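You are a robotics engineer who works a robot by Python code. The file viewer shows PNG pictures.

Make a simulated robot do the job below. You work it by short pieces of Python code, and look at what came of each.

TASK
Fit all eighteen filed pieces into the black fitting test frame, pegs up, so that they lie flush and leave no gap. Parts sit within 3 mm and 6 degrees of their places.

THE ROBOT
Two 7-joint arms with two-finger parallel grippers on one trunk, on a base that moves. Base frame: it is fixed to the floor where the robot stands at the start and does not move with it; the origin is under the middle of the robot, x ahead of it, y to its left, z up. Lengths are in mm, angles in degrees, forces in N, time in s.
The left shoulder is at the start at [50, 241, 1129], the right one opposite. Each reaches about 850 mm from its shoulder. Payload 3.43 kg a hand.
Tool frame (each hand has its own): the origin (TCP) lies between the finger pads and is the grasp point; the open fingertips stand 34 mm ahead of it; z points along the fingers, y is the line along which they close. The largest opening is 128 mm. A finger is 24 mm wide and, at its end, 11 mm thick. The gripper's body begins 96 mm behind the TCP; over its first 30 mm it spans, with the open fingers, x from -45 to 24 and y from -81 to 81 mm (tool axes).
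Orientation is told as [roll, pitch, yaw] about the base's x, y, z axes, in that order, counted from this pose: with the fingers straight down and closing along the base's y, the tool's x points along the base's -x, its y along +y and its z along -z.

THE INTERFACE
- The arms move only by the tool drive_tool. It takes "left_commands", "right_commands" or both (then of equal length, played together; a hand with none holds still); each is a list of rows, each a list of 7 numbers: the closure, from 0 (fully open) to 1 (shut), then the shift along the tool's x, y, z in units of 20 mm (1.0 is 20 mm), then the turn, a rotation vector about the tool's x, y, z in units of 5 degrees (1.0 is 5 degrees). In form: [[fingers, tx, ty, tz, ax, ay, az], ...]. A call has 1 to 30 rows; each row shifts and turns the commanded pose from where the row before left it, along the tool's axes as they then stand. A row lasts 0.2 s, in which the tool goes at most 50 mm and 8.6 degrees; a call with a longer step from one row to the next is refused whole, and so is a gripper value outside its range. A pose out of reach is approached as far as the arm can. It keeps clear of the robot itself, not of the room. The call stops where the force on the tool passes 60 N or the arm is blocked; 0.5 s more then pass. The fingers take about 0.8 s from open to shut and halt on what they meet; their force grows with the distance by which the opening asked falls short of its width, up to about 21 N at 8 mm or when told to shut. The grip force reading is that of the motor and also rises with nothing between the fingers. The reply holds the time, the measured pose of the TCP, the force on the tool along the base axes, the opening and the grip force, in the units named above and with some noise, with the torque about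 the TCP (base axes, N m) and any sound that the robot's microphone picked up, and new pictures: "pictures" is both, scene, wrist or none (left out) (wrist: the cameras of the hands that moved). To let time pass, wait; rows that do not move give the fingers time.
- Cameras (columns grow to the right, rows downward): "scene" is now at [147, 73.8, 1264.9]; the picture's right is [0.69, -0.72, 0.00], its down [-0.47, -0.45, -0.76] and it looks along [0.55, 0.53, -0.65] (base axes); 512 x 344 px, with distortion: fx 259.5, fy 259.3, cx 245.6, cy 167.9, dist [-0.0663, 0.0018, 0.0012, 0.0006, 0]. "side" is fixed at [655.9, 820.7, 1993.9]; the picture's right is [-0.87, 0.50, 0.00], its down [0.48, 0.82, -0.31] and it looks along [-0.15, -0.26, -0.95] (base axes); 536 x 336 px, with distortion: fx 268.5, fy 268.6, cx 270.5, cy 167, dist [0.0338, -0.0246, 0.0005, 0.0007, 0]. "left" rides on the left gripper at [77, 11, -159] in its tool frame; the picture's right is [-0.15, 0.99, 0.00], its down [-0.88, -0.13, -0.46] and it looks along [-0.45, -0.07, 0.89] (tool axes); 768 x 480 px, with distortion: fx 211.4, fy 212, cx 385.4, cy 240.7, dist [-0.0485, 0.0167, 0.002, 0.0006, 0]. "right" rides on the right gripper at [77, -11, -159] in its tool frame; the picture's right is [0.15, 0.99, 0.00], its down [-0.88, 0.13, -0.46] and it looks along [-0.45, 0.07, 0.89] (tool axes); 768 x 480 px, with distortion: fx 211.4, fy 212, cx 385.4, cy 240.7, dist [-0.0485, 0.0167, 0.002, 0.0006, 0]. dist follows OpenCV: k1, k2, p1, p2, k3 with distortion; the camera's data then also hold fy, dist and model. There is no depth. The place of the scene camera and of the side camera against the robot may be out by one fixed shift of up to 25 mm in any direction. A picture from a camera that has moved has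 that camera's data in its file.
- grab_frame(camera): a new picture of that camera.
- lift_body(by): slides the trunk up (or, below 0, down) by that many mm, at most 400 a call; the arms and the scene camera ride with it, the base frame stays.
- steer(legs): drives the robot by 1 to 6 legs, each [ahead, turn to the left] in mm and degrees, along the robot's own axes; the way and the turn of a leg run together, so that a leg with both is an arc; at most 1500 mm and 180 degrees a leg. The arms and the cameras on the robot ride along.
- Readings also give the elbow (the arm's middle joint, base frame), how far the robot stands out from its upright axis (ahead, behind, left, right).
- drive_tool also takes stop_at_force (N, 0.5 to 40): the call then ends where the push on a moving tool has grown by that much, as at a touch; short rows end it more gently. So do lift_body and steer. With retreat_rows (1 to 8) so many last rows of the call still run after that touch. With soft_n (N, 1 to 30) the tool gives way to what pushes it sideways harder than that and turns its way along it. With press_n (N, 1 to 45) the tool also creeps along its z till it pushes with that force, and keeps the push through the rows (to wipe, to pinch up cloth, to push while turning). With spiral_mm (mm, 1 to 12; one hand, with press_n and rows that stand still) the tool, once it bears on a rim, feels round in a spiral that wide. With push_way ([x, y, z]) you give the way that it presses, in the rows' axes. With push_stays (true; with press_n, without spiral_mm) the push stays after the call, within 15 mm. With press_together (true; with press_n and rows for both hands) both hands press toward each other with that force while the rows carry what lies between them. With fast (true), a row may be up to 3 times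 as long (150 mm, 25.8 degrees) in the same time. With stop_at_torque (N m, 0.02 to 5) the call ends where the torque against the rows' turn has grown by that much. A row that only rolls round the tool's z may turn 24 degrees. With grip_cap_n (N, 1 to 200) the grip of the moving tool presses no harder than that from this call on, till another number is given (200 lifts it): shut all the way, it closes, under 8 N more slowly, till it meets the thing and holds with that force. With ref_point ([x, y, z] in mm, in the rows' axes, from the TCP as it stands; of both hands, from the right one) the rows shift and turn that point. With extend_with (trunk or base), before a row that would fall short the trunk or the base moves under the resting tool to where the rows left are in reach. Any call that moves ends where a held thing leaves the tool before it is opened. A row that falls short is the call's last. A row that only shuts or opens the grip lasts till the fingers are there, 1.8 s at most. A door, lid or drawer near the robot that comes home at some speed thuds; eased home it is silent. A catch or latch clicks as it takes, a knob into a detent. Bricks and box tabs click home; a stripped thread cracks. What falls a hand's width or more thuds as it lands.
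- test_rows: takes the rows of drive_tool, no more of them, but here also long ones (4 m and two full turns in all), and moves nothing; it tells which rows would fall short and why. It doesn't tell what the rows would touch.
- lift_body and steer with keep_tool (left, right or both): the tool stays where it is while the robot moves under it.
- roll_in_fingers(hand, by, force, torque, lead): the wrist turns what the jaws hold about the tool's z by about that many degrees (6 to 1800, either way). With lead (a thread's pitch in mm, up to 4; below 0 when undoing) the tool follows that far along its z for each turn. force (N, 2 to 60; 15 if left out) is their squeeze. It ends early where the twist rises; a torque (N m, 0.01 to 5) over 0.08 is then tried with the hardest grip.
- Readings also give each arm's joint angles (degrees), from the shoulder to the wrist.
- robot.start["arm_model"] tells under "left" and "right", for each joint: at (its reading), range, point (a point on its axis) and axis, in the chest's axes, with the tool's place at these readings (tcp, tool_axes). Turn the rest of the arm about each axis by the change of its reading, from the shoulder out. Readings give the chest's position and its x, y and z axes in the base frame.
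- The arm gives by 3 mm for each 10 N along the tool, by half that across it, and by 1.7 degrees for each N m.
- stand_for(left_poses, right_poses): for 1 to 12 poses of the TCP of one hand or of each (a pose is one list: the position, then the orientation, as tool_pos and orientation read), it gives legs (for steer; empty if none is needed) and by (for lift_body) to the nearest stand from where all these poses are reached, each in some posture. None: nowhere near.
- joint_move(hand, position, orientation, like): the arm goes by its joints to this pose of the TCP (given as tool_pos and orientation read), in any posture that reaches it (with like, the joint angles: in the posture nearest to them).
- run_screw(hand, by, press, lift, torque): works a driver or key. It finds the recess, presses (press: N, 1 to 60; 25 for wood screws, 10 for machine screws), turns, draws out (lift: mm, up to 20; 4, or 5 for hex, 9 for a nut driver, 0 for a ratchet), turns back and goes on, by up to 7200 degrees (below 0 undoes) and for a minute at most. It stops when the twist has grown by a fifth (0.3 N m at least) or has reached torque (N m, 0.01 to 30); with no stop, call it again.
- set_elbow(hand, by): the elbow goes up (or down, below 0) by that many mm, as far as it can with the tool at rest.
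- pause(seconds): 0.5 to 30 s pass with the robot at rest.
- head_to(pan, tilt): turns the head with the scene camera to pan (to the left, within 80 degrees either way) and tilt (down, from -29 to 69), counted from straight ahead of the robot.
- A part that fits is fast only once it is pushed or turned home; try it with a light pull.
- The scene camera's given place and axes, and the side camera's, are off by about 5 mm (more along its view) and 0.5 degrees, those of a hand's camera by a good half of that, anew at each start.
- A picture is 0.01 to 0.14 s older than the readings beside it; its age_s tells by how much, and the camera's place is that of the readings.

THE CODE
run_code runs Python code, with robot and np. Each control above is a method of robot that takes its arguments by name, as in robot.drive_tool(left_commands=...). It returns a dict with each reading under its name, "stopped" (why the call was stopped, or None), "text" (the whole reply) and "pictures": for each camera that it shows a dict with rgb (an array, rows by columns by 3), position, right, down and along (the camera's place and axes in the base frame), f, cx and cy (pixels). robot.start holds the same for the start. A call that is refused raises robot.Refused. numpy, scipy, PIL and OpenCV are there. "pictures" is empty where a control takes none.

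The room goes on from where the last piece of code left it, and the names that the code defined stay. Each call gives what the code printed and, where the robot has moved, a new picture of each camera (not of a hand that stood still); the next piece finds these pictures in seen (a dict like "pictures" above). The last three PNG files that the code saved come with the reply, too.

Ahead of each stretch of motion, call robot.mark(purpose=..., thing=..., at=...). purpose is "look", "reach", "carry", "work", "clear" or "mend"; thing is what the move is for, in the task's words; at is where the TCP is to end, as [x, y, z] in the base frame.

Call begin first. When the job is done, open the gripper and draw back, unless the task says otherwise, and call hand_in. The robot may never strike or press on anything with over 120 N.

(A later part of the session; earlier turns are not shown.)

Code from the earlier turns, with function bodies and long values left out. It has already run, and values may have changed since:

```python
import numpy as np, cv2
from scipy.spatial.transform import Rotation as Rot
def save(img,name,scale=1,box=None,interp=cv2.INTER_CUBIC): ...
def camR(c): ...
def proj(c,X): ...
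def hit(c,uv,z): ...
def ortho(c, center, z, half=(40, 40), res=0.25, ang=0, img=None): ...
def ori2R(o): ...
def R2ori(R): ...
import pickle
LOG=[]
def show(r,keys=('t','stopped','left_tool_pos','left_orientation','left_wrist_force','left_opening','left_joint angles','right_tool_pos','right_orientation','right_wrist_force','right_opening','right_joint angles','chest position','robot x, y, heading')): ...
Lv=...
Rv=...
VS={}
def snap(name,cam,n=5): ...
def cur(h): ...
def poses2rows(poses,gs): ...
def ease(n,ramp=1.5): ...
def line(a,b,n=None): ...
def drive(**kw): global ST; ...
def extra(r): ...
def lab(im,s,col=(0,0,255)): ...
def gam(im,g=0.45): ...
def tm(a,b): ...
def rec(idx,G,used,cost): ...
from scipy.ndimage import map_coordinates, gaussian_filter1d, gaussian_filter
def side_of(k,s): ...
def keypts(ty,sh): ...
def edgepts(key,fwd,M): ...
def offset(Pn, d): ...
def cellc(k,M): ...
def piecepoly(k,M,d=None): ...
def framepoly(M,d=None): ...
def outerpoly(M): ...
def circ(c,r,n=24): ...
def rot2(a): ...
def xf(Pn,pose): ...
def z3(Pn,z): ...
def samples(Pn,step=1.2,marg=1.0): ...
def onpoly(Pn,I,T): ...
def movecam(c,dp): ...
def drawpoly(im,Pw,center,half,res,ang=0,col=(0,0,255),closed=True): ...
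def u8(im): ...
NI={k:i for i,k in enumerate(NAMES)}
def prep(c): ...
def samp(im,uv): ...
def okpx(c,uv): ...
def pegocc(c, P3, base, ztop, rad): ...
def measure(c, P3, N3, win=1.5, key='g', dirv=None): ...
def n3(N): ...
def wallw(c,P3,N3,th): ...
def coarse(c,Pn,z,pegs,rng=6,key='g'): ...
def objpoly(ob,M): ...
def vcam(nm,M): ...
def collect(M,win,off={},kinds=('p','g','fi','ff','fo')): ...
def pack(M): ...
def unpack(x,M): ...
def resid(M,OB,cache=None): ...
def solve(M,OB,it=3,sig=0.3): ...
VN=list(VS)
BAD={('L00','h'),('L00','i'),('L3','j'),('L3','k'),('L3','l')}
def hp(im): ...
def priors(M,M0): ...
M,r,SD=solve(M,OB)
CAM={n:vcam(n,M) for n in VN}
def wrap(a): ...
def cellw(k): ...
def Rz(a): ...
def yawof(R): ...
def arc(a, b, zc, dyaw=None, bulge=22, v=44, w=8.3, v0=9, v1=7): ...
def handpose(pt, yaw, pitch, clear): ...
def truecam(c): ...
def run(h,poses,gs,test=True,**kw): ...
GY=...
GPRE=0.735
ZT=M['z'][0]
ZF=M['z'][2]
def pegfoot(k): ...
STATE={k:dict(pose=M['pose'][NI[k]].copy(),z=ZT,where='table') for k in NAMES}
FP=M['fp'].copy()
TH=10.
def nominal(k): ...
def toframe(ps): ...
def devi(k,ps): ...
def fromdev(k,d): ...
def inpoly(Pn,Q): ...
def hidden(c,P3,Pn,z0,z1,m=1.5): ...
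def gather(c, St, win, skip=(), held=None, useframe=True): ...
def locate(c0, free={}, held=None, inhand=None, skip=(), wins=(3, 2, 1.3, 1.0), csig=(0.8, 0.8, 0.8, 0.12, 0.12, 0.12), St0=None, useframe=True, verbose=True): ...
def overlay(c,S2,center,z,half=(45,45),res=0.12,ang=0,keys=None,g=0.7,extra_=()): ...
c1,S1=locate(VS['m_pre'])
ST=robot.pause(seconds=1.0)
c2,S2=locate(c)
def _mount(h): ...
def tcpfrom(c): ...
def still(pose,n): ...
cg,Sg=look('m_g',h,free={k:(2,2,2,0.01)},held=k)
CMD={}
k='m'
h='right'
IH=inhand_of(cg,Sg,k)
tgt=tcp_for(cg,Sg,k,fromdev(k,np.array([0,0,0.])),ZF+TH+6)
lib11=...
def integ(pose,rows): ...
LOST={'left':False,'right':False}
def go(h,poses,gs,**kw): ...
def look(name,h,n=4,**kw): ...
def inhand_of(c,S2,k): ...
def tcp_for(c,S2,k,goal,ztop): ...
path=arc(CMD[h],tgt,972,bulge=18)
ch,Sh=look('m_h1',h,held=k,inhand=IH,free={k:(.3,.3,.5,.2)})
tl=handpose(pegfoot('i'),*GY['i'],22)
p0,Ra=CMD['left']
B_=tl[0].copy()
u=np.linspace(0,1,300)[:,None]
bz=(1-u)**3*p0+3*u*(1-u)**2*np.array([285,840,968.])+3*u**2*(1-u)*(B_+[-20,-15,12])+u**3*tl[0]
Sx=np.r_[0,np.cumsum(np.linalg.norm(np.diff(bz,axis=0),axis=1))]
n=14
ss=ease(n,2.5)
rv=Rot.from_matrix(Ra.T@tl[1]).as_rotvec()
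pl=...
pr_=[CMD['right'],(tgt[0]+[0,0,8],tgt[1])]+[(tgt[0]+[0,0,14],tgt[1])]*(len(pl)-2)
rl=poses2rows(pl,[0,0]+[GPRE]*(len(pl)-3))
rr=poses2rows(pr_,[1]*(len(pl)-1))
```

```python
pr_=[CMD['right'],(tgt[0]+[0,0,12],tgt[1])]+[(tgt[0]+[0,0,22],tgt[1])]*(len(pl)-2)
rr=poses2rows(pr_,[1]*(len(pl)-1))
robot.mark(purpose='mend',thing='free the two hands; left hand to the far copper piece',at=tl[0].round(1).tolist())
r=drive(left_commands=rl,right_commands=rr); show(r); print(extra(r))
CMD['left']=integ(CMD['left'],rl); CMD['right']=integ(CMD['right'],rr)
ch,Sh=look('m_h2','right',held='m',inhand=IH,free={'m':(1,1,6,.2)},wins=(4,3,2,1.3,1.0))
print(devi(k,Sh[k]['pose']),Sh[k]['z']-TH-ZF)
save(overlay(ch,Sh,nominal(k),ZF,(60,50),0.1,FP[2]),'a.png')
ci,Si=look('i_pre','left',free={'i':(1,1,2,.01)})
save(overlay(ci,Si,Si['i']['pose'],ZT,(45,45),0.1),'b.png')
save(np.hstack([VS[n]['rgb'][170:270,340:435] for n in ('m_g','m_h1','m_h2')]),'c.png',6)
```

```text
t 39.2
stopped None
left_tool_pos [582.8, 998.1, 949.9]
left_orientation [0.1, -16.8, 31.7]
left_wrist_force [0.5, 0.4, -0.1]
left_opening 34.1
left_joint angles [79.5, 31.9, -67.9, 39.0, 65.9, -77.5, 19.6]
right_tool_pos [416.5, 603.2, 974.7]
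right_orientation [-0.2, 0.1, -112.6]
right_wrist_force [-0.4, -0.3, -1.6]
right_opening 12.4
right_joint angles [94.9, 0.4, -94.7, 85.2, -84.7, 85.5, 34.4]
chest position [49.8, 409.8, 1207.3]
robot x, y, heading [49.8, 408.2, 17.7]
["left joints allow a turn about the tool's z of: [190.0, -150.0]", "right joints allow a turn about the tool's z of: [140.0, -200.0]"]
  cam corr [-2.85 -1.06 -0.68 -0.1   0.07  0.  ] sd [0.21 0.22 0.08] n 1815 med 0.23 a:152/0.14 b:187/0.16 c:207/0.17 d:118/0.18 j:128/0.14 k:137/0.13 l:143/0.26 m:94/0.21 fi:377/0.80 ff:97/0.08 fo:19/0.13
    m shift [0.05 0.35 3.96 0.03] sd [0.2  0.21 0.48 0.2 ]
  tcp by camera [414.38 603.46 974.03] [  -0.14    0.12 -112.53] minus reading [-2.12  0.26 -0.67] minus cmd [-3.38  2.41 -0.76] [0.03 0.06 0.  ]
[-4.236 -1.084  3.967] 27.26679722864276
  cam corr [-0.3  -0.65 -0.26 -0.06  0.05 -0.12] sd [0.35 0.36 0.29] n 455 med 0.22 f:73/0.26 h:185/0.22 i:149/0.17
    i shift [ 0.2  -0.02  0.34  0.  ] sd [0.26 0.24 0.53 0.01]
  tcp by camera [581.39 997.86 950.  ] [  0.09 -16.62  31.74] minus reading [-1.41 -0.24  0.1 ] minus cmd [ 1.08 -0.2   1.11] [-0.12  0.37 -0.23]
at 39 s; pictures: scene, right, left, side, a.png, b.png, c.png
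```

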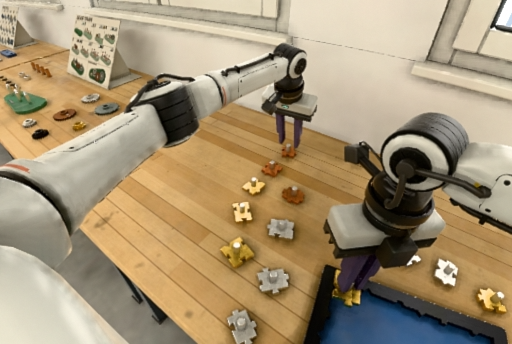

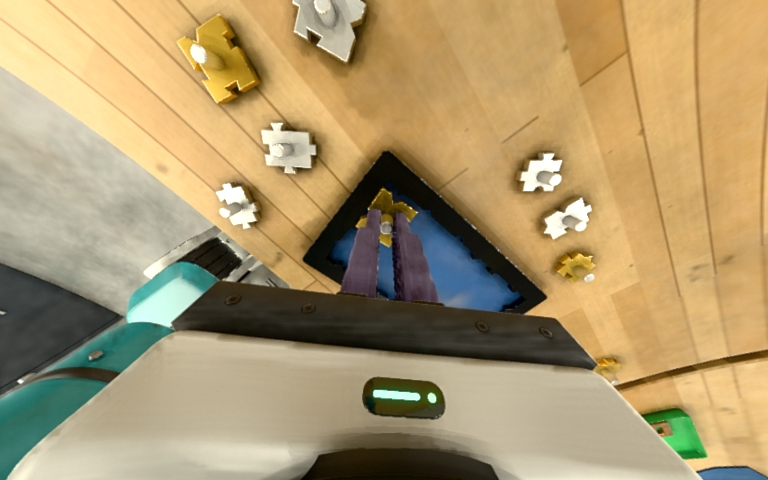

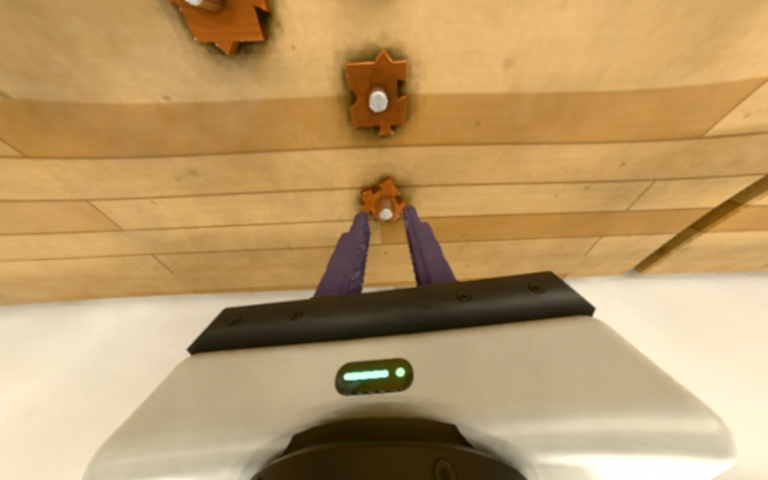

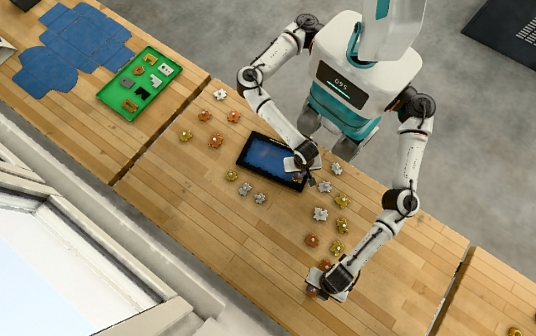

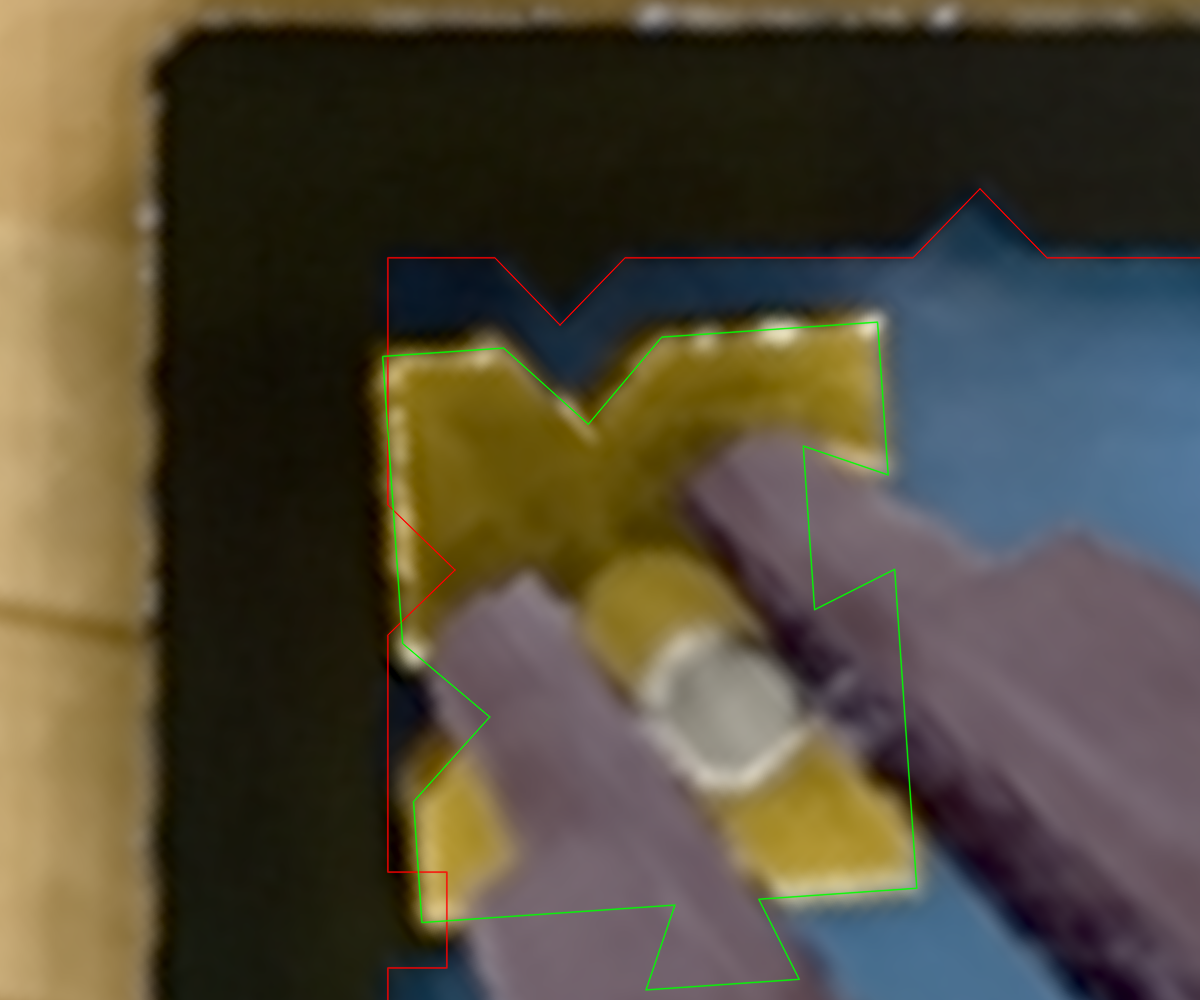

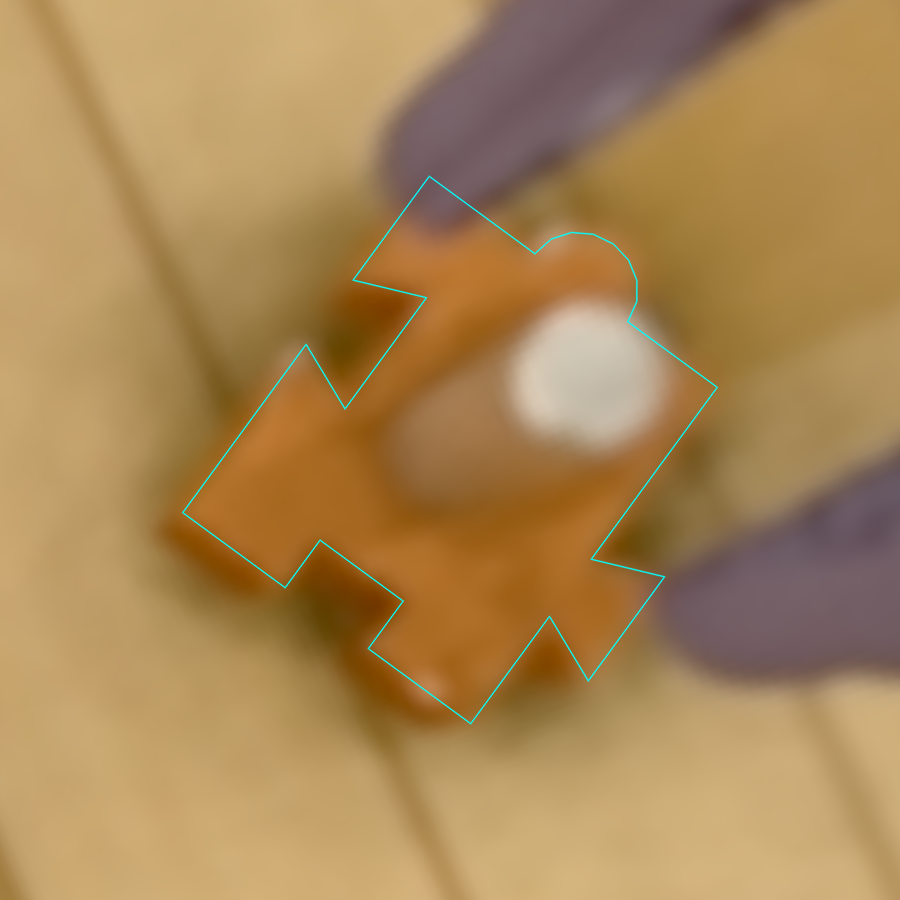

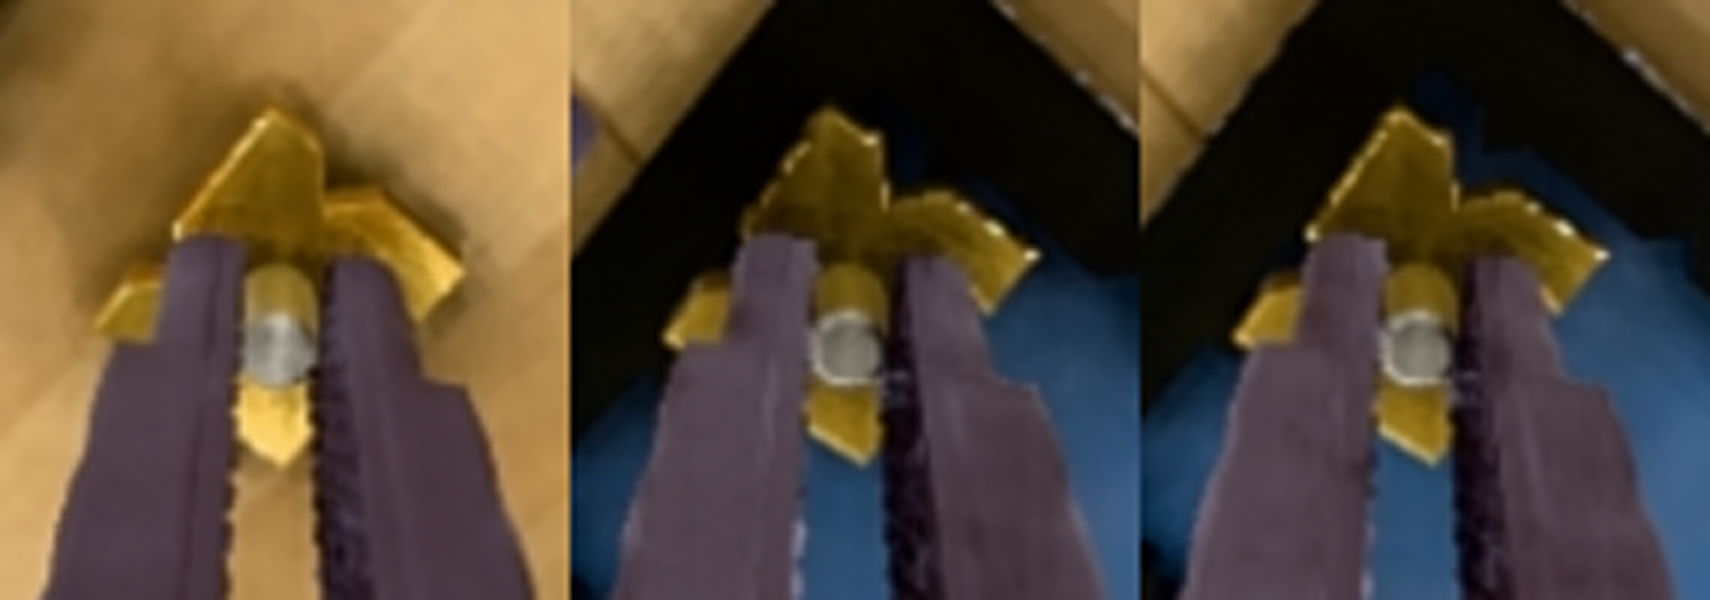

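```python
def showres(c,S2,center,z,half,res,ang,g=0.5,kinds=None):
    im=overlay(c,S2,center,z,half,res,ang,g=g)
    for o in c['OBS']:
        if kinds and o['kind'] not in kinds: continue
        Hh=hit(c,o['uv'],z); q=(Hh[:,:2]-np.array(center)[:2])@rot2(ang); px=np.stack([(q[:,0]+half[0])/res-.5,(half[1]-q[:,1])/res-.5],1)
        for p_,w in zip(px,o['w']): cv2.circle(im,tuple(np.round(p_).astype(int).tolist()),1,(255,255,0) if w>0.3 else (255,0,255),-1)
    return im
save(showres(ch,Sh,FP,ZF,(165,95),0.18,FP[2],0.45,('fi','ff','fo')),'a.png')
save(gam(ortho(ch,xf(np.array([[-60,40.]]),FP)[0],ZF,(100,55),0.12,FP[2]),0.45),'b.png')
```

```text
at 39 s; pictures: a.png, b.png
```

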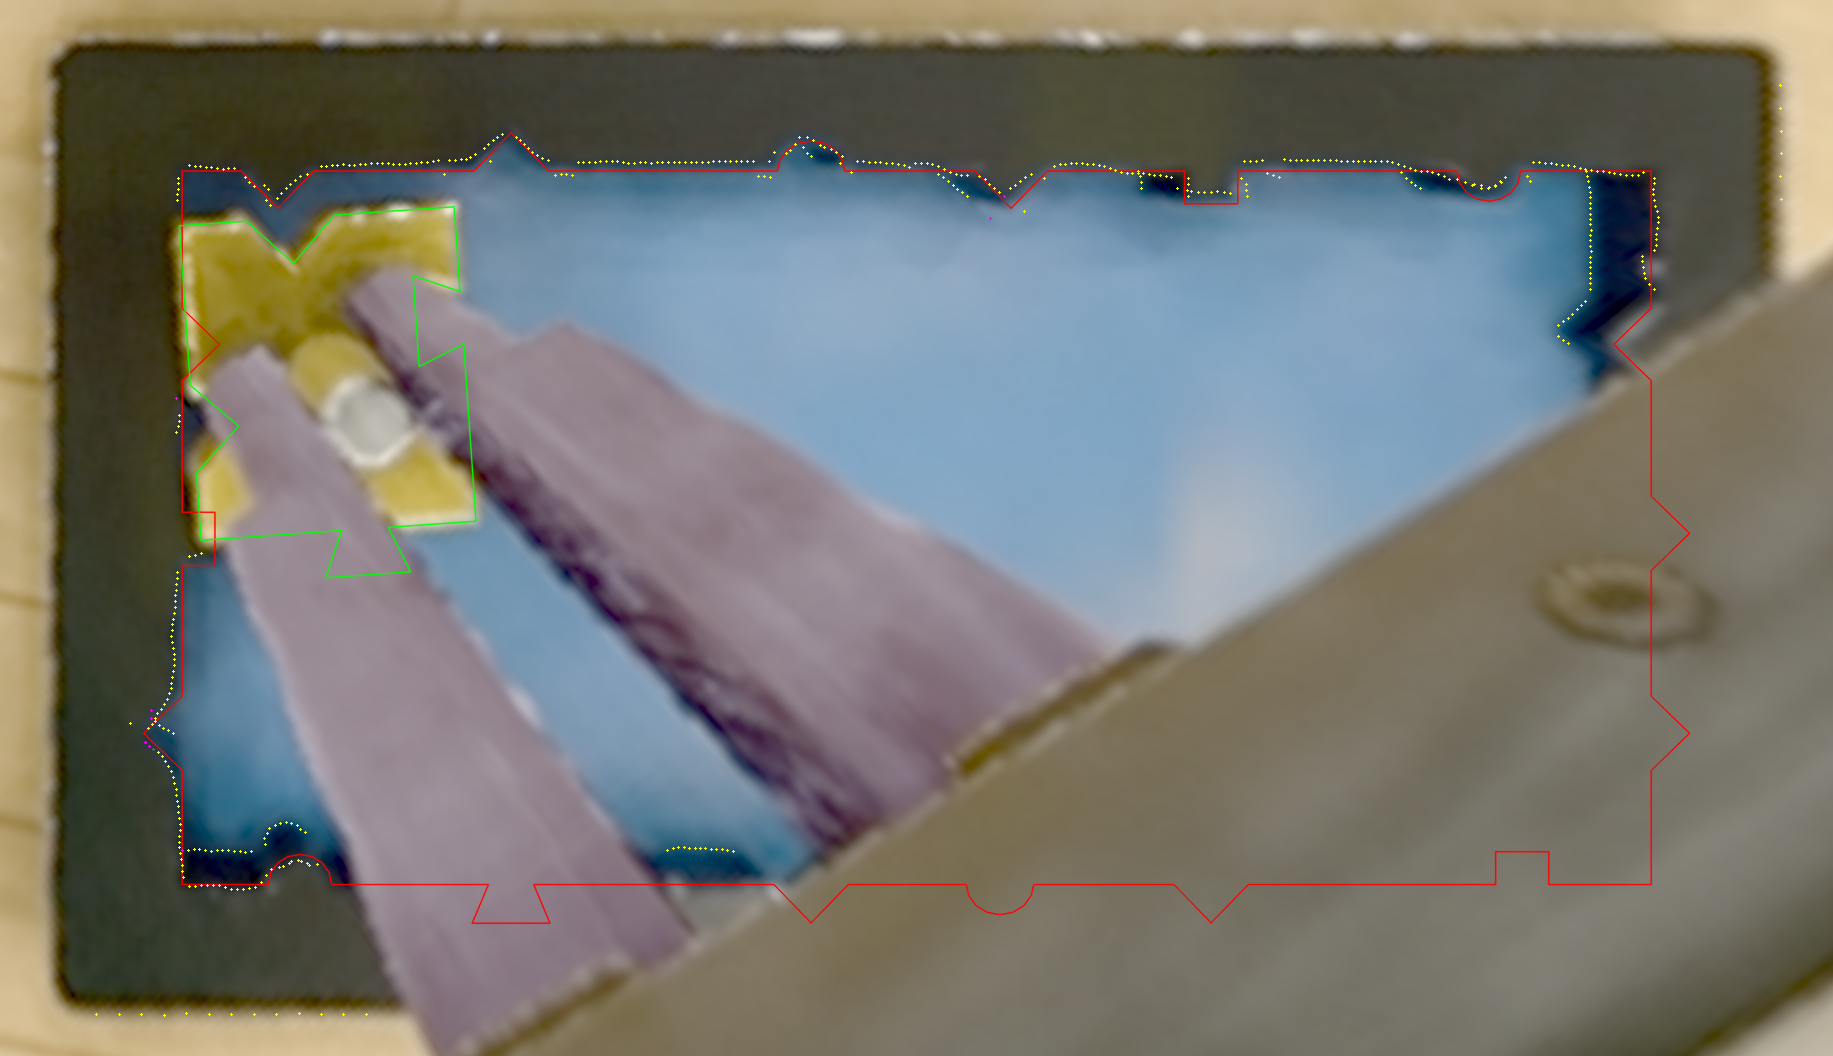

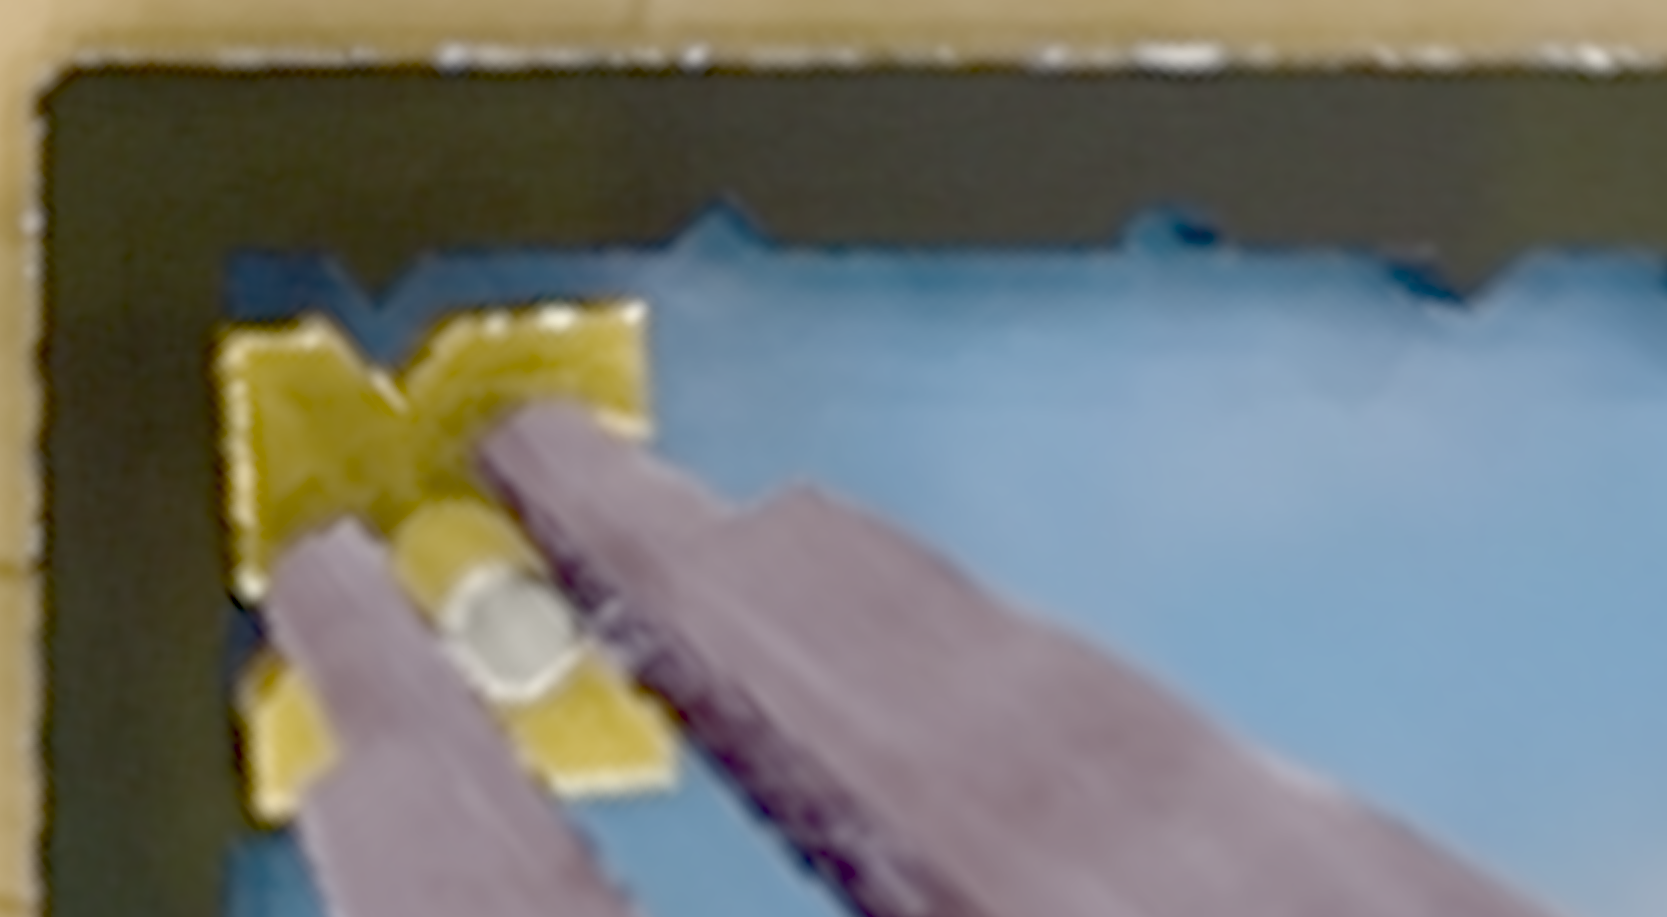

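```python
def prof(c,p0,p1,nrm,z,pose=None,n=40):
    pose=FP if pose is None else pose
    s=np.arange(-4,4.01,0.5); t=np.linspace(0,1,n)
    Q=np.array(p0)[None,None]+(np.array(p1)-np.array(p0))[None,None]*t[None,:,None]+s[:,None,None]*np.array(nrm)[None,None]
    W=xf(Q.reshape(-1,2),pose); uv=proj(c,z3(W,z))
    v=np.stack([map_coordinates(c['rgb'][...,ch],[uv[:,1],uv[:,0]],order=3) for ch in range(3)],-1).reshape(len(s),n,3).mean(1)
    ppm=np.linalg.norm(uv.reshape(len(s),n,2)[10]-uv.reshape(len(s),n,2)[6],axis=1).mean()/2
    print('ppm %.2f'%ppm); print(' s',s); print(' R',v[:,0].round()); print(' G',v[:,1].round()); print(' B',v[:,2].round()); print(' Y',(v@[.3,.59,.11]).round(1))
np.set_printoptions(linewidth=220,precision=2)
print('m_h2 top edge'); prof(ch,(-60,64),(-30,64),(0,1),ZF)
print('m_h2 left edge'); prof(ch,(-132,-12),(-132,-26),(-1,0),ZF)
print('R1 bottom'); prof(CAM['R1'],(-60,-64),(-30,-64),(0,-1),ZF)
print('R2 top'); prof(CAM['R2'],(-60,64),(-30,64),(0,1),ZF)
print('R1 top'); prof(CAM['R1'],(-60,64),(-30,64),(0,1),ZF)
print('R1 outer bottom'); prof(CAM['R1'],(-60,-88),(-30,-88),(0,-1),ZF)
print('R2 outer top'); prof(CAM['R2'],(-60,88),(-30,88),(0,1),ZF)
print('m_h2 outer top'); prof(ch,(-60,88),(-30,88),(0,1),ZF)
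print('m_h2 outer left'); prof(ch,(-156,-30),(-156,30),(-1,0),ZF)
print('m_h2 outer bottom'); prof(ch,(-145,-88),(-110,-88),(0,-1),ZF)
```

```text
m_h2 top edge
ppm 0.84
 s [-4.  -3.5 -3.  -2.5 -2.  -1.5 -1.  -0.5  0.   0.5  1.   1.5  2.   2.5  3.   3.5  4. ]
 R [21. 18. 16. 16. 16. 17. 18. 17. 14. 11.  8.  8.  9. 11. 12. 13. 13.]
 G [50. 47. 45. 43. 43. 43. 41. 38. 32. 25. 18. 14. 13. 12. 13. 13. 12.]
 B [76. 73. 70. 68. 67. 66. 62. 56. 47. 36. 26. 19. 14. 12. 10. 10.  9.]
 Y [43.9 41.  38.9 37.8 37.5 37.4 36.5 33.5 28.2 21.8 16.1 12.7 11.6 11.8 12.1 12.3 12.2]
m_h2 left edge
ppm 0.82
 s [-4.  -3.5 -3.  -2.5 -2.  -1.5 -1.  -0.5  0.   0.5  1.   1.5  2.   2.5  3.   3.5  4. ]
 R [14. 12. 11. 11. 12. 12. 12. 12. 10.  8.  6.  6.  7.  8.  9. 10. 10.]
 G [36. 33. 31. 31. 30. 29. 28. 25. 21. 17. 13. 11. 10. 10. 10. 10. 10.]
 B [57. 53. 50. 49. 47. 45. 42. 38. 31. 24. 17. 12.  9.  7.  6.  5.  5.]
 Y [31.5 28.8 27.3 26.7 26.4 26.  24.9 22.7 19.1 14.9 11.3  9.3  8.8  9.2  9.5  9.6  9.5]
R1 bottom
ppm 1.60
 s [-4.  -3.5 -3.  -2.5 -2.  -1.5 -1.  -0.5  0.   0.5  1.   1.5  2.   2.5  3.   3.5  4. ]
 R [19. 18. 16. 14.  7.  5.  6.  9. 11. 10.  9. 10. 11. 12. 12. 12. 12.]
 G [48. 46. 44. 40. 32. 28. 27. 26. 24. 17. 12. 11. 11. 11. 11. 11. 11.]
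 B [74. 72. 68. 62. 53. 48. 45. 42. 35. 23. 12.  8.  6.  6.  6.  6.  6.]
 Y [42.5 40.6 38.  34.4 26.5 23.1 23.1 22.7 21.1 15.7 11.5 10.5 10.6 10.7 10.7 10.8 10.9]
R2 top
ppm 1.25
 s [-4.  -3.5 -3.  -2.5 -2.  -1.5 -1.  -0.5  0.   0.5  1.   1.5  2.   2.5  3.   3.5  4. ]
 R [ 7.  6.  6.  5.  3.  2.  3.  4.  3.  3.  5.  9. 12. 14. 14. 15. 15.]
 G [38. 37. 36. 34. 31. 28. 26. 24. 18. 13. 11. 12. 14. 14. 14. 14. 15.]
 B [64. 62. 61. 58. 54. 50. 47. 43. 34. 24. 18. 16. 15. 14. 14. 14. 14.]
 Y [31.7 30.5 29.8 28.2 25.2 22.4 21.5 19.8 15.4 11.3 10.  11.8 13.5 13.9 14.1 14.3 14.5]
R1 top
ppm 0.72
 s [-4.  -3.5 -3.  -2.5 -2.  -1.5 -1.  -0.5  0.   0.5  1.   1.5  2.   2.5  3.   3.5  4. ]
 R [ 0.  0.  0.  0.  0.  0.  1.  2.  4.  7. 10. 14. 17. 19. 20. 20. 19.]
 G [ 3.  3.  4.  4.  4.  4.  4.  4.  6.  8. 11. 14. 16. 18. 18. 18. 18.]
 B [17. 15. 15. 15. 14. 13. 12. 12. 12. 12. 13. 14. 16. 16. 16. 15. 14.]
 Y [ 3.7  3.6  3.8  3.9  3.9  3.8  3.9  4.5  5.8  8.  10.8 13.8 16.4 17.9 18.4 18.2 17.7]
R1 outer bottom
ppm 1.98
 s [-4.  -3.5 -3.  -2.5 -2.  -1.5 -1.  -0.5  0.   0.5  1.   1.5  2.   2.5  3.   3.5  4. ]
 R [ 11.  11.  11.  11.  11.  12.  18.  44.  81.  89.  91.  98. 101. 105. 107. 110. 111.]
 G [11. 11. 11. 10. 10. 10. 11. 30. 59. 63. 63. 69. 72. 75. 77. 79. 80.]
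 B [ 6.  5.  5.  5.  5.  2. -0.  4. 20. 16. 13. 17. 19. 22. 23. 25. 25.]
 Y [10.3 10.1 10.1  9.9 10.   9.4 12.1 31.1 61.6 65.5 66.3 71.7 74.7 78.3 80.  82.6 83.1]
R2 outer top
ppm 1.07
 s [-4.  -3.5 -3.  -2.5 -2.  -1.5 -1.  -0.5  0.   0.5  1.   1.5  2.   2.5  3.   3.5  4. ]
 R [16. 16. 17. 17. 16. 18. 24. 38. 58. 74. 81. 82. 83. 84. 87. 92. 99.]
 G [16. 16. 16. 16. 15. 14. 18. 30. 47. 60. 64. 65. 64. 65. 67. 72. 78.]
 B [15. 16. 16. 15. 12.  9.  9. 16. 28. 36. 37. 35. 34. 33. 34. 39. 44.]
 Y [15.7 16.1 16.3 16.  14.9 14.8 19.1 30.8 48.1 61.4 66.2 66.9 66.5 66.9 69.3 74.4 80.3]
m_h2 outer top
ppm 0.89
 s [-4.  -3.5 -3.  -2.5 -2.  -1.5 -1.  -0.5  0.   0.5  1.   1.5  2.   2.5  3.   3.5  4. ]
 R [13. 13. 13. 13. 13. 18. 29. 46. 64. 77. 83. 85. 86. 87. 87. 89. 92.]
 G [13. 13. 12. 11. 11. 14. 23. 39. 54. 65. 68. 68. 67. 66. 66. 67. 70.]
 B [ 9.  9.  8.  7.  5.  7. 13. 25. 37. 43. 42. 38. 34. 31. 29. 28. 30.]
 Y [12.6 12.5 12.1 11.1 10.9 14.3 23.9 39.2 55.4 66.2 69.8 69.7 69.1 68.6 68.4 69.3 72.1]
m_h2 outer left
ppm 0.88
 s [-4.  -3.5 -3.  -2.5 -2.  -1.5 -1.  -0.5  0.   0.5  1.   1.5  2.   2.5  3.   3.5  4. ]
 R [  8.   8.   8.   8.   9.  15.  27.  46.  67.  86.  98. 104. 106. 107. 109. 112. 115.]
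 G [ 9.  9.  8.  7.  7. 11. 21. 36. 54. 69. 78. 81. 82. 82. 83. 84. 87.]
 B [ 4.  4.  3.  1. -0.  1.  7. 19. 31. 40. 44. 43. 39. 36. 35. 36. 38.]
 Y [ 8.4  8.2  7.6  6.6  6.7 10.7 21.2 37.4 55.5 70.7 80.1 83.9 84.3 84.3 85.3 87.3 89.9]
m_h2 outer bottom
ppm 0.61
 s [-4.  -3.5 -3.  -2.5 -2.  -1.5 -1.  -0.5  0.   0.5  1.   1.5  2.   2.5  3.   3.5  4. ]
 R [ 11.  11.  12.  16.  25.  39.  57.  77.  99. 118. 133. 143. 148. 151. 153. 154. 156.]
 G [ 10.   9.   8.  10.  16.  27.  41.  59.  77.  93. 105. 113. 117. 118. 119. 119. 120.]
 B [ 3.  1. -0. -1.  1.  6. 16. 29. 43. 55. 63. 67. 68. 68. 67. 66. 66.]
 Y [  9.4   8.4   8.4  10.8  17.1  28.   43.2  61.3  79.8  96.3 108.8 116.8 121.  122.7 123.4 123.9 124.9]
at 39 s; pictures: none, as the robot has not moved
```

```python
old_fi="uv,sg,ppm,so=measure(c,P3,N3,win,'gg',(1,0.3,-1)); uv2,sg2,_,so2=measure(c,P3,N3,win,'gg',(1,1,0.2)); m=ww*ppm>2.5"
new_fi="uv,sg,ppm,so=measure(c,P3,N3,win,'g',(-.3,-.6,-.25)); uv2,sg2,_,so2=measure(c,P3,N3,win,'g',(.4,.6,0)); m=ww*ppm>2.5; sg=sg*np.where(ww*ppm>0.3,0.3,1); sg2=sg2*0.5"
for f in ('lib7.py','lib9.py'):
    s=open(f).read(); assert old_fi in s
    s=s.replace(old_fi,new_fi).replace("measure(c,P3,N3,win,'gg',(-.3,-1,-1))","measure(c,P3,N3,win,'g',(-.3,-.6,-.25))").replace("if kind=='fo': ok&=ww<-0.3","if kind=='fo': ok&=ww<1.5")
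    s=s.replace("4 if kind=='fo' else 1.0","2 if kind=='fo' else 1.0").replace("if kind!='fo' else 4,","if kind!='fo' else 2,")
    open(f,'w').write(s)
exec(open('lib7.py').read()); _pri=priors
def priors(M,M0):
    return np.concatenate([_pri(M,M0)]+[(M[k]-M0[k]).ravel()*100 for k in ('X','Y','kp','peg')])
new=['m_pre','m_g','m_h2','i_pre']; xs=[c1['x'],cg['x'],ch['x'],ci['x']]
for n,x in zip(new,xs):
    if n not in VN: VN.append(n); M['cam']=np.vstack([M['cam'],x[:6]])
VS['m_h2']['mask'][180:255,350:425]=1
BAD|={('m_h2','m'),('m_g','m')}
M['d'][1]=0.4
for win in (1.5,1.0):
    OB=collect(M,win); M,r,SD=solve(M,OB); print(len(r),np.median(abs(r)))
for k in ['sh','d','out','z','pr','fp','mount','bias']: print(k,M[k].round(2).tolist(),SD[k].round(2).ravel()[:6])
for n,cc in zip(VN,M['cam']): print(n,cc.round(2))
i=0
for o in OB:
    rr_=r[i:i+len(o['w'])]; i+=len(o['w'])
    if o['ob'][0][0]=='f': print(o['nm'],o['ob'][0],len(rr_),np.median(rr_).round(2),np.median(abs(rr_)).round(2),end=' | ')
```

```text
23376 0.19600934261496594
23408 0.1958449686777427
sh [10.04, 5.92, 13.06, 6.84, 11.57, 5.65, 7.56, 13.32, 6.96] [0.08 0.04 0.17 0.09 0.25 0.11]
d [0.15, 0.21] [0.03 0.07]
out [23.73] [0.08]
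z [891.26, 912.74, 898.92, 889.73] [1.29 1.29 1.29 1.3 ]
pr [6.18] [0.08]
fp [453.4, 488.18, -53.79] [0.56 0.58 0.07]
mount [[-0.28, 2.82, -0.57, 0.17, 0.01, -0.24], [0.01, 0.53, 1.01, -0.06, 0.01, -0.01]] [0.71 0.96 1.14 0.07 0.08 0.08]
bias [[0.19, 0.18, 0.03, -0.11, -0.02, -0.0, -0.2], [0.01, 0.08, -0.0, -0.07, 0.06, -0.09, -0.02]] [0.04 0.05 0.07 0.07 0.1  0.1 ]
L1 [-0.26  0.01  0.1   0.02 -0.02  0.03]
R1 [ 0.43  0.25 -0.79  0.15  0.03 -0.01]
L2 [ 0.42  0.5   0.65  0.01  0.   -0.04]
R2 [ 0.1  -1.05  0.4   0.01  0.04 -0.02]
L3 [-0.34 -0.6  -0.56 -0.01 -0.06  0.09]
R3 [-0.58  1.24 -1.06 -0.08 -0.04  0.08]
L4 [ 0.06  0.18 -0.49 -0.07 -0.05  0.08]
R4 [-0.79 -0.73 -0.5   0.01 -0.01  0.05]
L5 [ 0.49  0.09 -0.15  0.07  0.04 -0.06]
R5 [-0.75 -0.6   1.07  0.04  0.02 -0.04]
R6 [ 0.38  0.    0.18  0.07  0.04 -0.07]
R7 [ 0.12 -0.05  1.1  -0.11 -0.05  0.01]
L0 [ 0.38  1.1   1.25 -0.07  0.04 -0.02]
R0 [ 0.13  0.17 -1.17 -0.03  0.04 -0.11]
L00 [ 0.81 -0.63  0.34  0.1   0.04  0.04]
R00 [-0.05  0.98  0.11  0.    0.06  0.03]
m_pre [ 0.46 -0.56  0.36 -0.01  0.06 -0.  ]
m_g [ 0.03  0.61  0.06 -0.   -0.01  0.08]
m_h2 [-0.96 -0.38 -0.35 -0.09  0.09  0.03]
i_pre [-0.08 -0.52 -0.53 -0.06  0.05 -0.06]
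R1 fi 656 0.12 0.41 | R1 ff 390 0.01 0.13 | R1 fo 401 -0.03 0.12 | R2 fi 370 0.25 1.04 | R2 ff 146 -0.05 0.1 | R2 fo 234 0.03 0.08 | L4 fi 220 0.56 0.73 | L4 ff 114 -0.1 0.45 | L4 fo 81 0.01 0.11 | R4 fi 362 0.04 0.58 | R4 ff 122 -0.05 0.12 | R4 fo 222 0.05 0.1 | L5 fi 360 -0.03 0.7 | L5 ff 107 0.23 0.31 | L5 fo 129 -0.02 0.14 | R6 fo 13 0.01 0.16 | R7 fi 144 0.11 0.54 | R7 ff 13 -0.1 1.16 | L0 fi 325 -1.57 1.61 | L0 ff 141 -0.46 0.48 | L0 fo 427 -0.0 0.11 | R0 fi 194 0.03 0.22 | R0 ff 82 0.12 0.22 | R0 fo 59 0.04 0.07 | L00 fi 300 -0.05 0.61 | L00 ff 78 0.26 0.42 | L00 fo 376 -0.0 0.12 | R00 fi 267 -1.4 1.52 | R00 ff 91 -0.23 0.25 | R00 fo 386 0.04 0.1 | m_pre fi 11 0.1 0.11 | m_pre fo 18 0.2 0.21 | m_g fo 11 0.18 0.24 | m_h2 fi 237 0.15 0.29 | m_h2 ff 74 -0.0 0.12 | m_h2 fo 253 -0.14 0.18 |
at 39 s; pictures: none, as the robot has not moved
```

```python
for f in ('lib7.py','lib9.py'):
    s=open(f).read()
    s=s.replace("m=ww*ppm>2.5; sg=sg*np.where(ww*ppm>0.3,0.3,1)","m=ww*ppm>3.0; sg=sg*np.where(ww*ppm>0.2,0.0,1)")
    open(f,'w').write(s)
exec(open('lib7.py').read()); _pri=priors
def priors(M,M0):
    return np.concatenate([_pri(M,M0)]+[(M[k]-M0[k]).ravel()*100 for k in ('X','Y','kp','peg')])
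for win in (1.2,):
    OB=collect(M,win); M,r,SD=solve(M,OB); print(len(r),np.median(abs(r)))
for k in ['sh','d','out','z','pr','fp','mount','bias']: print(k,M[k].round(2).tolist(),SD[k].round(2).ravel()[:6])
i=0
for o in OB:
    rr_=r[i:i+len(o['w'])][o['w']>0.2]; i+=len(o['w'])
    if o['ob'][0]=='fi' and len(rr_): print(o['nm'],o['ob'][0],len(rr_),np.median(rr_).round(2),np.median(abs(rr_)).round(2),end=' | ')
pickle.dump(M,open('M.pkl','wb'))
ZT=M['z'][0]; ZF=M['z'][2]
exec(open('lib9.py').read()); MOUNT={h:_mount(h) for h in ('left','right')}; print(MOUNT)
cg,Sg=locate(VS['m_g'],free={'m':(2,2,2,0.01)},held='m'); IH=inhand_of(cg,Sg,'m'); STATE['m']['where']='hand'
del VS['m_h2']['g']; prep(VS['m_h2'])
ch,Sh=locate(VS['m_h2'],held='m',inhand=IH,free={'m':(1,1,6,.2)},wins=(4,3,2,1.3,1.0))
print(devi('m',Sh['m']['pose']),Sh['m']['z']-TH-ZF,tcpfrom(ch)[0])
save(showres(ch,Sh,nominal('m'),ZF,(50,45),0.08,FP[2],0.7),'a.png')
```

```text
23407 0.19600781385412208
sh [10.04, 5.92, 13.07, 6.84, 11.57, 5.66, 7.56, 13.32, 6.96] [0.08 0.04 0.18 0.09 0.26 0.11]
d [0.15, 0.19] [0.03 0.07]
out [23.73] [0.08]
z [891.28, 912.75, 898.96, 889.78] [1.29 1.29 1.29 1.3 ]
pr [6.18] [0.08]
fp [453.41, 488.17, -53.79] [0.56 0.58 0.07]
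mount [[-0.29, 2.79, -0.57, 0.16, 0.01, -0.24], [0.0, 0.55, 1.01, -0.06, 0.01, -0.01]] [0.71 0.96 1.14 0.07 0.08 0.08]
bias [[0.18, 0.18, 0.03, -0.06, -0.04, -0.0, -0.21], [0.01, 0.09, -0.0, -0.04, 0.05, -0.09, -0.02]] [0.04 0.05 0.07 0.07 0.1  0.1 ]
R1 fi 551 0.11 0.34 | R2 fi 159 0.13 0.54 | L4 fi 193 0.58 0.67 | R4 fi 250 -0.01 0.51 | L5 fi 325 -0.05 0.58 | R7 fi 128 0.13 0.51 | L0 fi 115 -0.35 0.48 | R0 fi 183 0.02 0.2 | L00 fi 162 -0.01 0.3 | R00 fi 144 -0.78 0.83 | m_pre fi 11 0.1 0.11 | m_h2 fi 197 0.12 0.23 | {'left': (array([  74.85,   10.39, -160.78]), array([[-0.14,  0.99,  0.  ],
       [-0.88, -0.13, -0.45],
       [-0.45, -0.07,  0.89]])), 'right': (array([  76.06,  -10.86, -158.35]), array([[ 0.15,  0.99, -0.  ],
       [-0.88,  0.13, -0.46],
       [-0.45,  0.07,  0.89]]))}
  cam corr [0.12 0.59 0.06 0.   0.01 0.08] sd [0.2  0.18 0.06] n 1007 med 0.21 k:86/0.10 l:159/0.14 m:97/0.19 n:215/0.20 o:91/0.22 p:119/0.26 q:151/0.33 fo:11/0.24
    m shift [-0.15 -0.03 -0.2   0.  ] sd [0.2  0.2  0.46 0.01]
  cam corr [-0.98 -0.38 -0.35 -0.1   0.08  0.03] sd [0.18 0.2  0.07] n 2060 med 0.17 a:152/0.14 b:187/0.13 c:207/0.16 d:118/0.14 j:128/0.13 k:137/0.12 l:143/0.26 m:94/0.22 fi:375/0.27 ff:96/0.12 fo:267/0.20
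    m shift [0.05 0.36 3.96 0.03] sd [0.2  0.21 0.49 0.2 ]
[-4.18 -1.07  3.96] 27.459508834352164 [ 435.6   678.11 1132.89]
at 39 s; pictures: a.png
```

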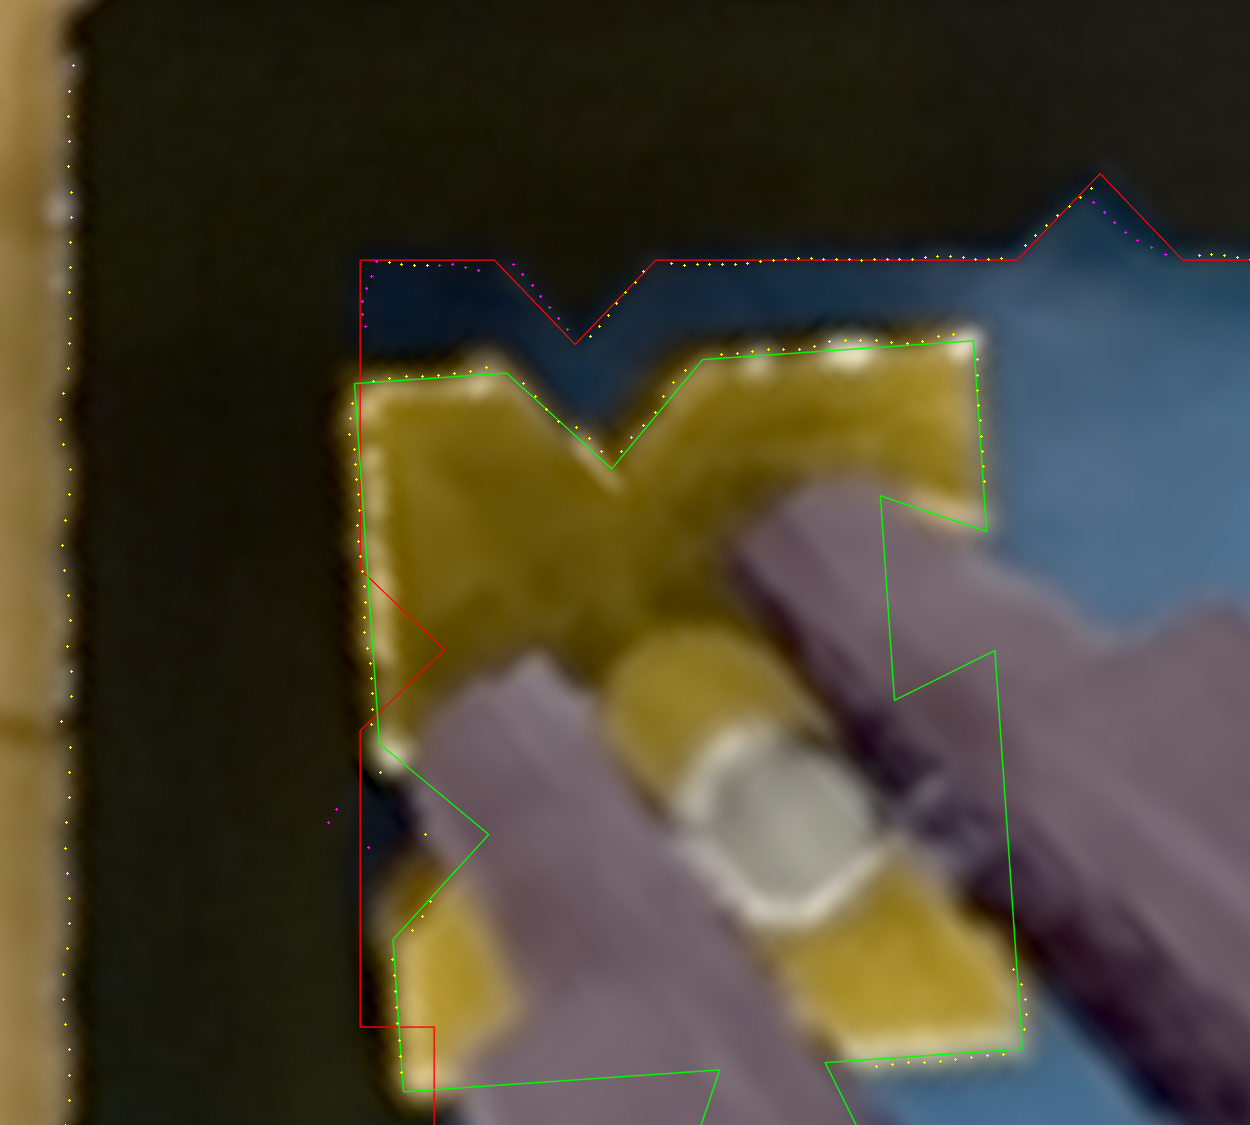

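```python
s=open('lib9.py').read()
s=s.replace("sig=np.r_[csig,np.concatenate([free[k] for k in FK]) if FK else []]","sig=np.r_[csig,np.concatenate([free[k] for k in FK]) if FK else [],0.3]")
s=s.replace(".sum(1)*o['ppm']-o['b'])",".sum(1)*o['ppm']-o['b']-(x[-1] if (o['kind']=='p' and o['k']==held) else 0))")
s=s.replace("'sd',sd[:3].round(2),","'sd',sd[:3].round(2),'dil',x[-1].round(2),")
s=s[:s.index('def tcpfrom')]
s=s.replace("STATE={k:dict(pose=M['pose'][NI[k]].copy(),z=ZT,where='table') for k in NAMES}\n","").replace("PP={k:piecepoly(k,M) for k in NAMES}; FPOLY=framepoly(M); OPOLY=outerpoly(M); FP=M['fp'].copy(); TH=10.\n","")
open('lib9.py','w').write(s); exec(s); exec(open('lib10.py').read()); exec(open('lib11.py').read())
k='m'; h='right'
cg,Sg=locate(VS['m_g'],free={'m':(2,2,2,0.01)},held='m',St0={**STATE,'m':dict(pose=M['pose'][NI['m']].copy(),z=ZT,where='table')}); IH=inhand_of(cg,Sg,'m')
ch,Sh=locate(VS['m_h2'],held='m',inhand=IH,free={'m':(1,1,6,.2)},wins=(4,3,2,1.3,1.0))
print(devi('m',Sh['m']['pose']),Sh['m']['z']-TH-ZF,tcpfrom(ch)[0])
IH=inhand_of(ch,Sh,k)
def step(h,k,c,S2,dev,above,n,g=1,**kw):
    a=tcpfrom(c); b=tcp_for(c,S2,k,fromdev(k,np.array(dev,float)),ZF+TH+above)
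    print(' move (frame axes)',((b[0]-a[0])[:2]@rot2(FP[2])).round(2),(b[0]-a[0])[2].round(2))
    return go(h,line(a,b,n),g,**kw)
def hover(name,h,k,sig=(.3,.3,.6,.15),free={},**kw):
    c,S2=look(name,h,held=k,inhand=IH,free={k:sig,**free},**kw)
    print('  ==',k,'dev',devi(k,S2[k]['pose']).round(2),'above rim',round(S2[k]['z']-TH-ZF,2)); return c,S2
robot.mark(purpose='carry',thing='filed piece (brass) into the far left corner of the frame',at=tcp_for(ch,Sh,k,nominal(k),ZF)[0].round(1).tolist())
step(h,k,ch,Sh,(0,0,0),2.5,4)
ch,Sh=hover('m_h3',h,k)
save(showres(ch,Sh,nominal('m'),ZF,(50,45),0.08,FP[2],0.7),'a.png')
```

```text
cam corr [0.09 0.59 0.06 0.   0.01 0.08] sd [0.2  0.18 0.06] dil 0.14 n 1007 med 0.2 k:86/0.10 l:159/0.14 m:97/0.13 n:215/0.21 o:91/0.21 p:119/0.26 q:151/0.34 fo:11/0.24
    m shift [-0.12 -0.06  0.02  0.  ] sd [0.19 0.21 0.43 0.01]
  cam corr [-0.97 -0.37 -0.35 -0.1   0.08  0.03] sd [0.18 0.2  0.07] dil 0.19 n 2061 med 0.16 a:152/0.14 b:187/0.13 c:207/0.16 d:118/0.14 j:128/0.13 k:137/0.12 l:143/0.26 m:94/0.11 fi:376/0.27 ff:96/0.12 fo:267/0.20
    m shift [-0.    0.31  4.    0.01] sd [0.18 0.2  0.46 0.2 ]
[-4.17 -1.18  4.22] 27.41801963399189 [416.25 604.15 974.35]
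 move (frame axes) [4.15 1.21] -24.92
[right 4 rows] t=40.2 pos=[419.7 598.7 950.3] err=[ 0.  -2.8  0.9] rerr=[-0.09  0.1   0.22] F=[0.0, 0.3, -1.1] open=12.4 grip=21.3 q=[92.7, 1.1, -96.8, 85.4, -86.7, 83.3, 38.2] chest=[49.7, 409.9, 1207.3] []
  cam corr [-0.33  0.18  0.83 -0.03  0.02  0.04] sd [0.15 0.16 0.05] dil 0.2 n 1976 med 0.16 a:153/0.17 b:184/0.12 c:200/0.23 d:99/0.15 j:127/0.10 k:136/0.11 l:143/0.18 m:92/0.10 fi:367/0.34 ff:80/0.19 fo:251/0.13
    m shift [ 0.03  0.   -0.08  0.  ] sd [0.16 0.16 0.36 0.15]
  tcp by camera [420.19 600.19 949.78] [  -0.21    0.09 -116.61] minus reading [ 0.49  1.49 -0.52] minus cmd [-0.18  1.18  0.09] [0.02 0.12 0.13]
  == m dev [ 1.37 -0.39  0.02] above rim 2.85
at 40 s; pictures: scene, right, side, a.png
```

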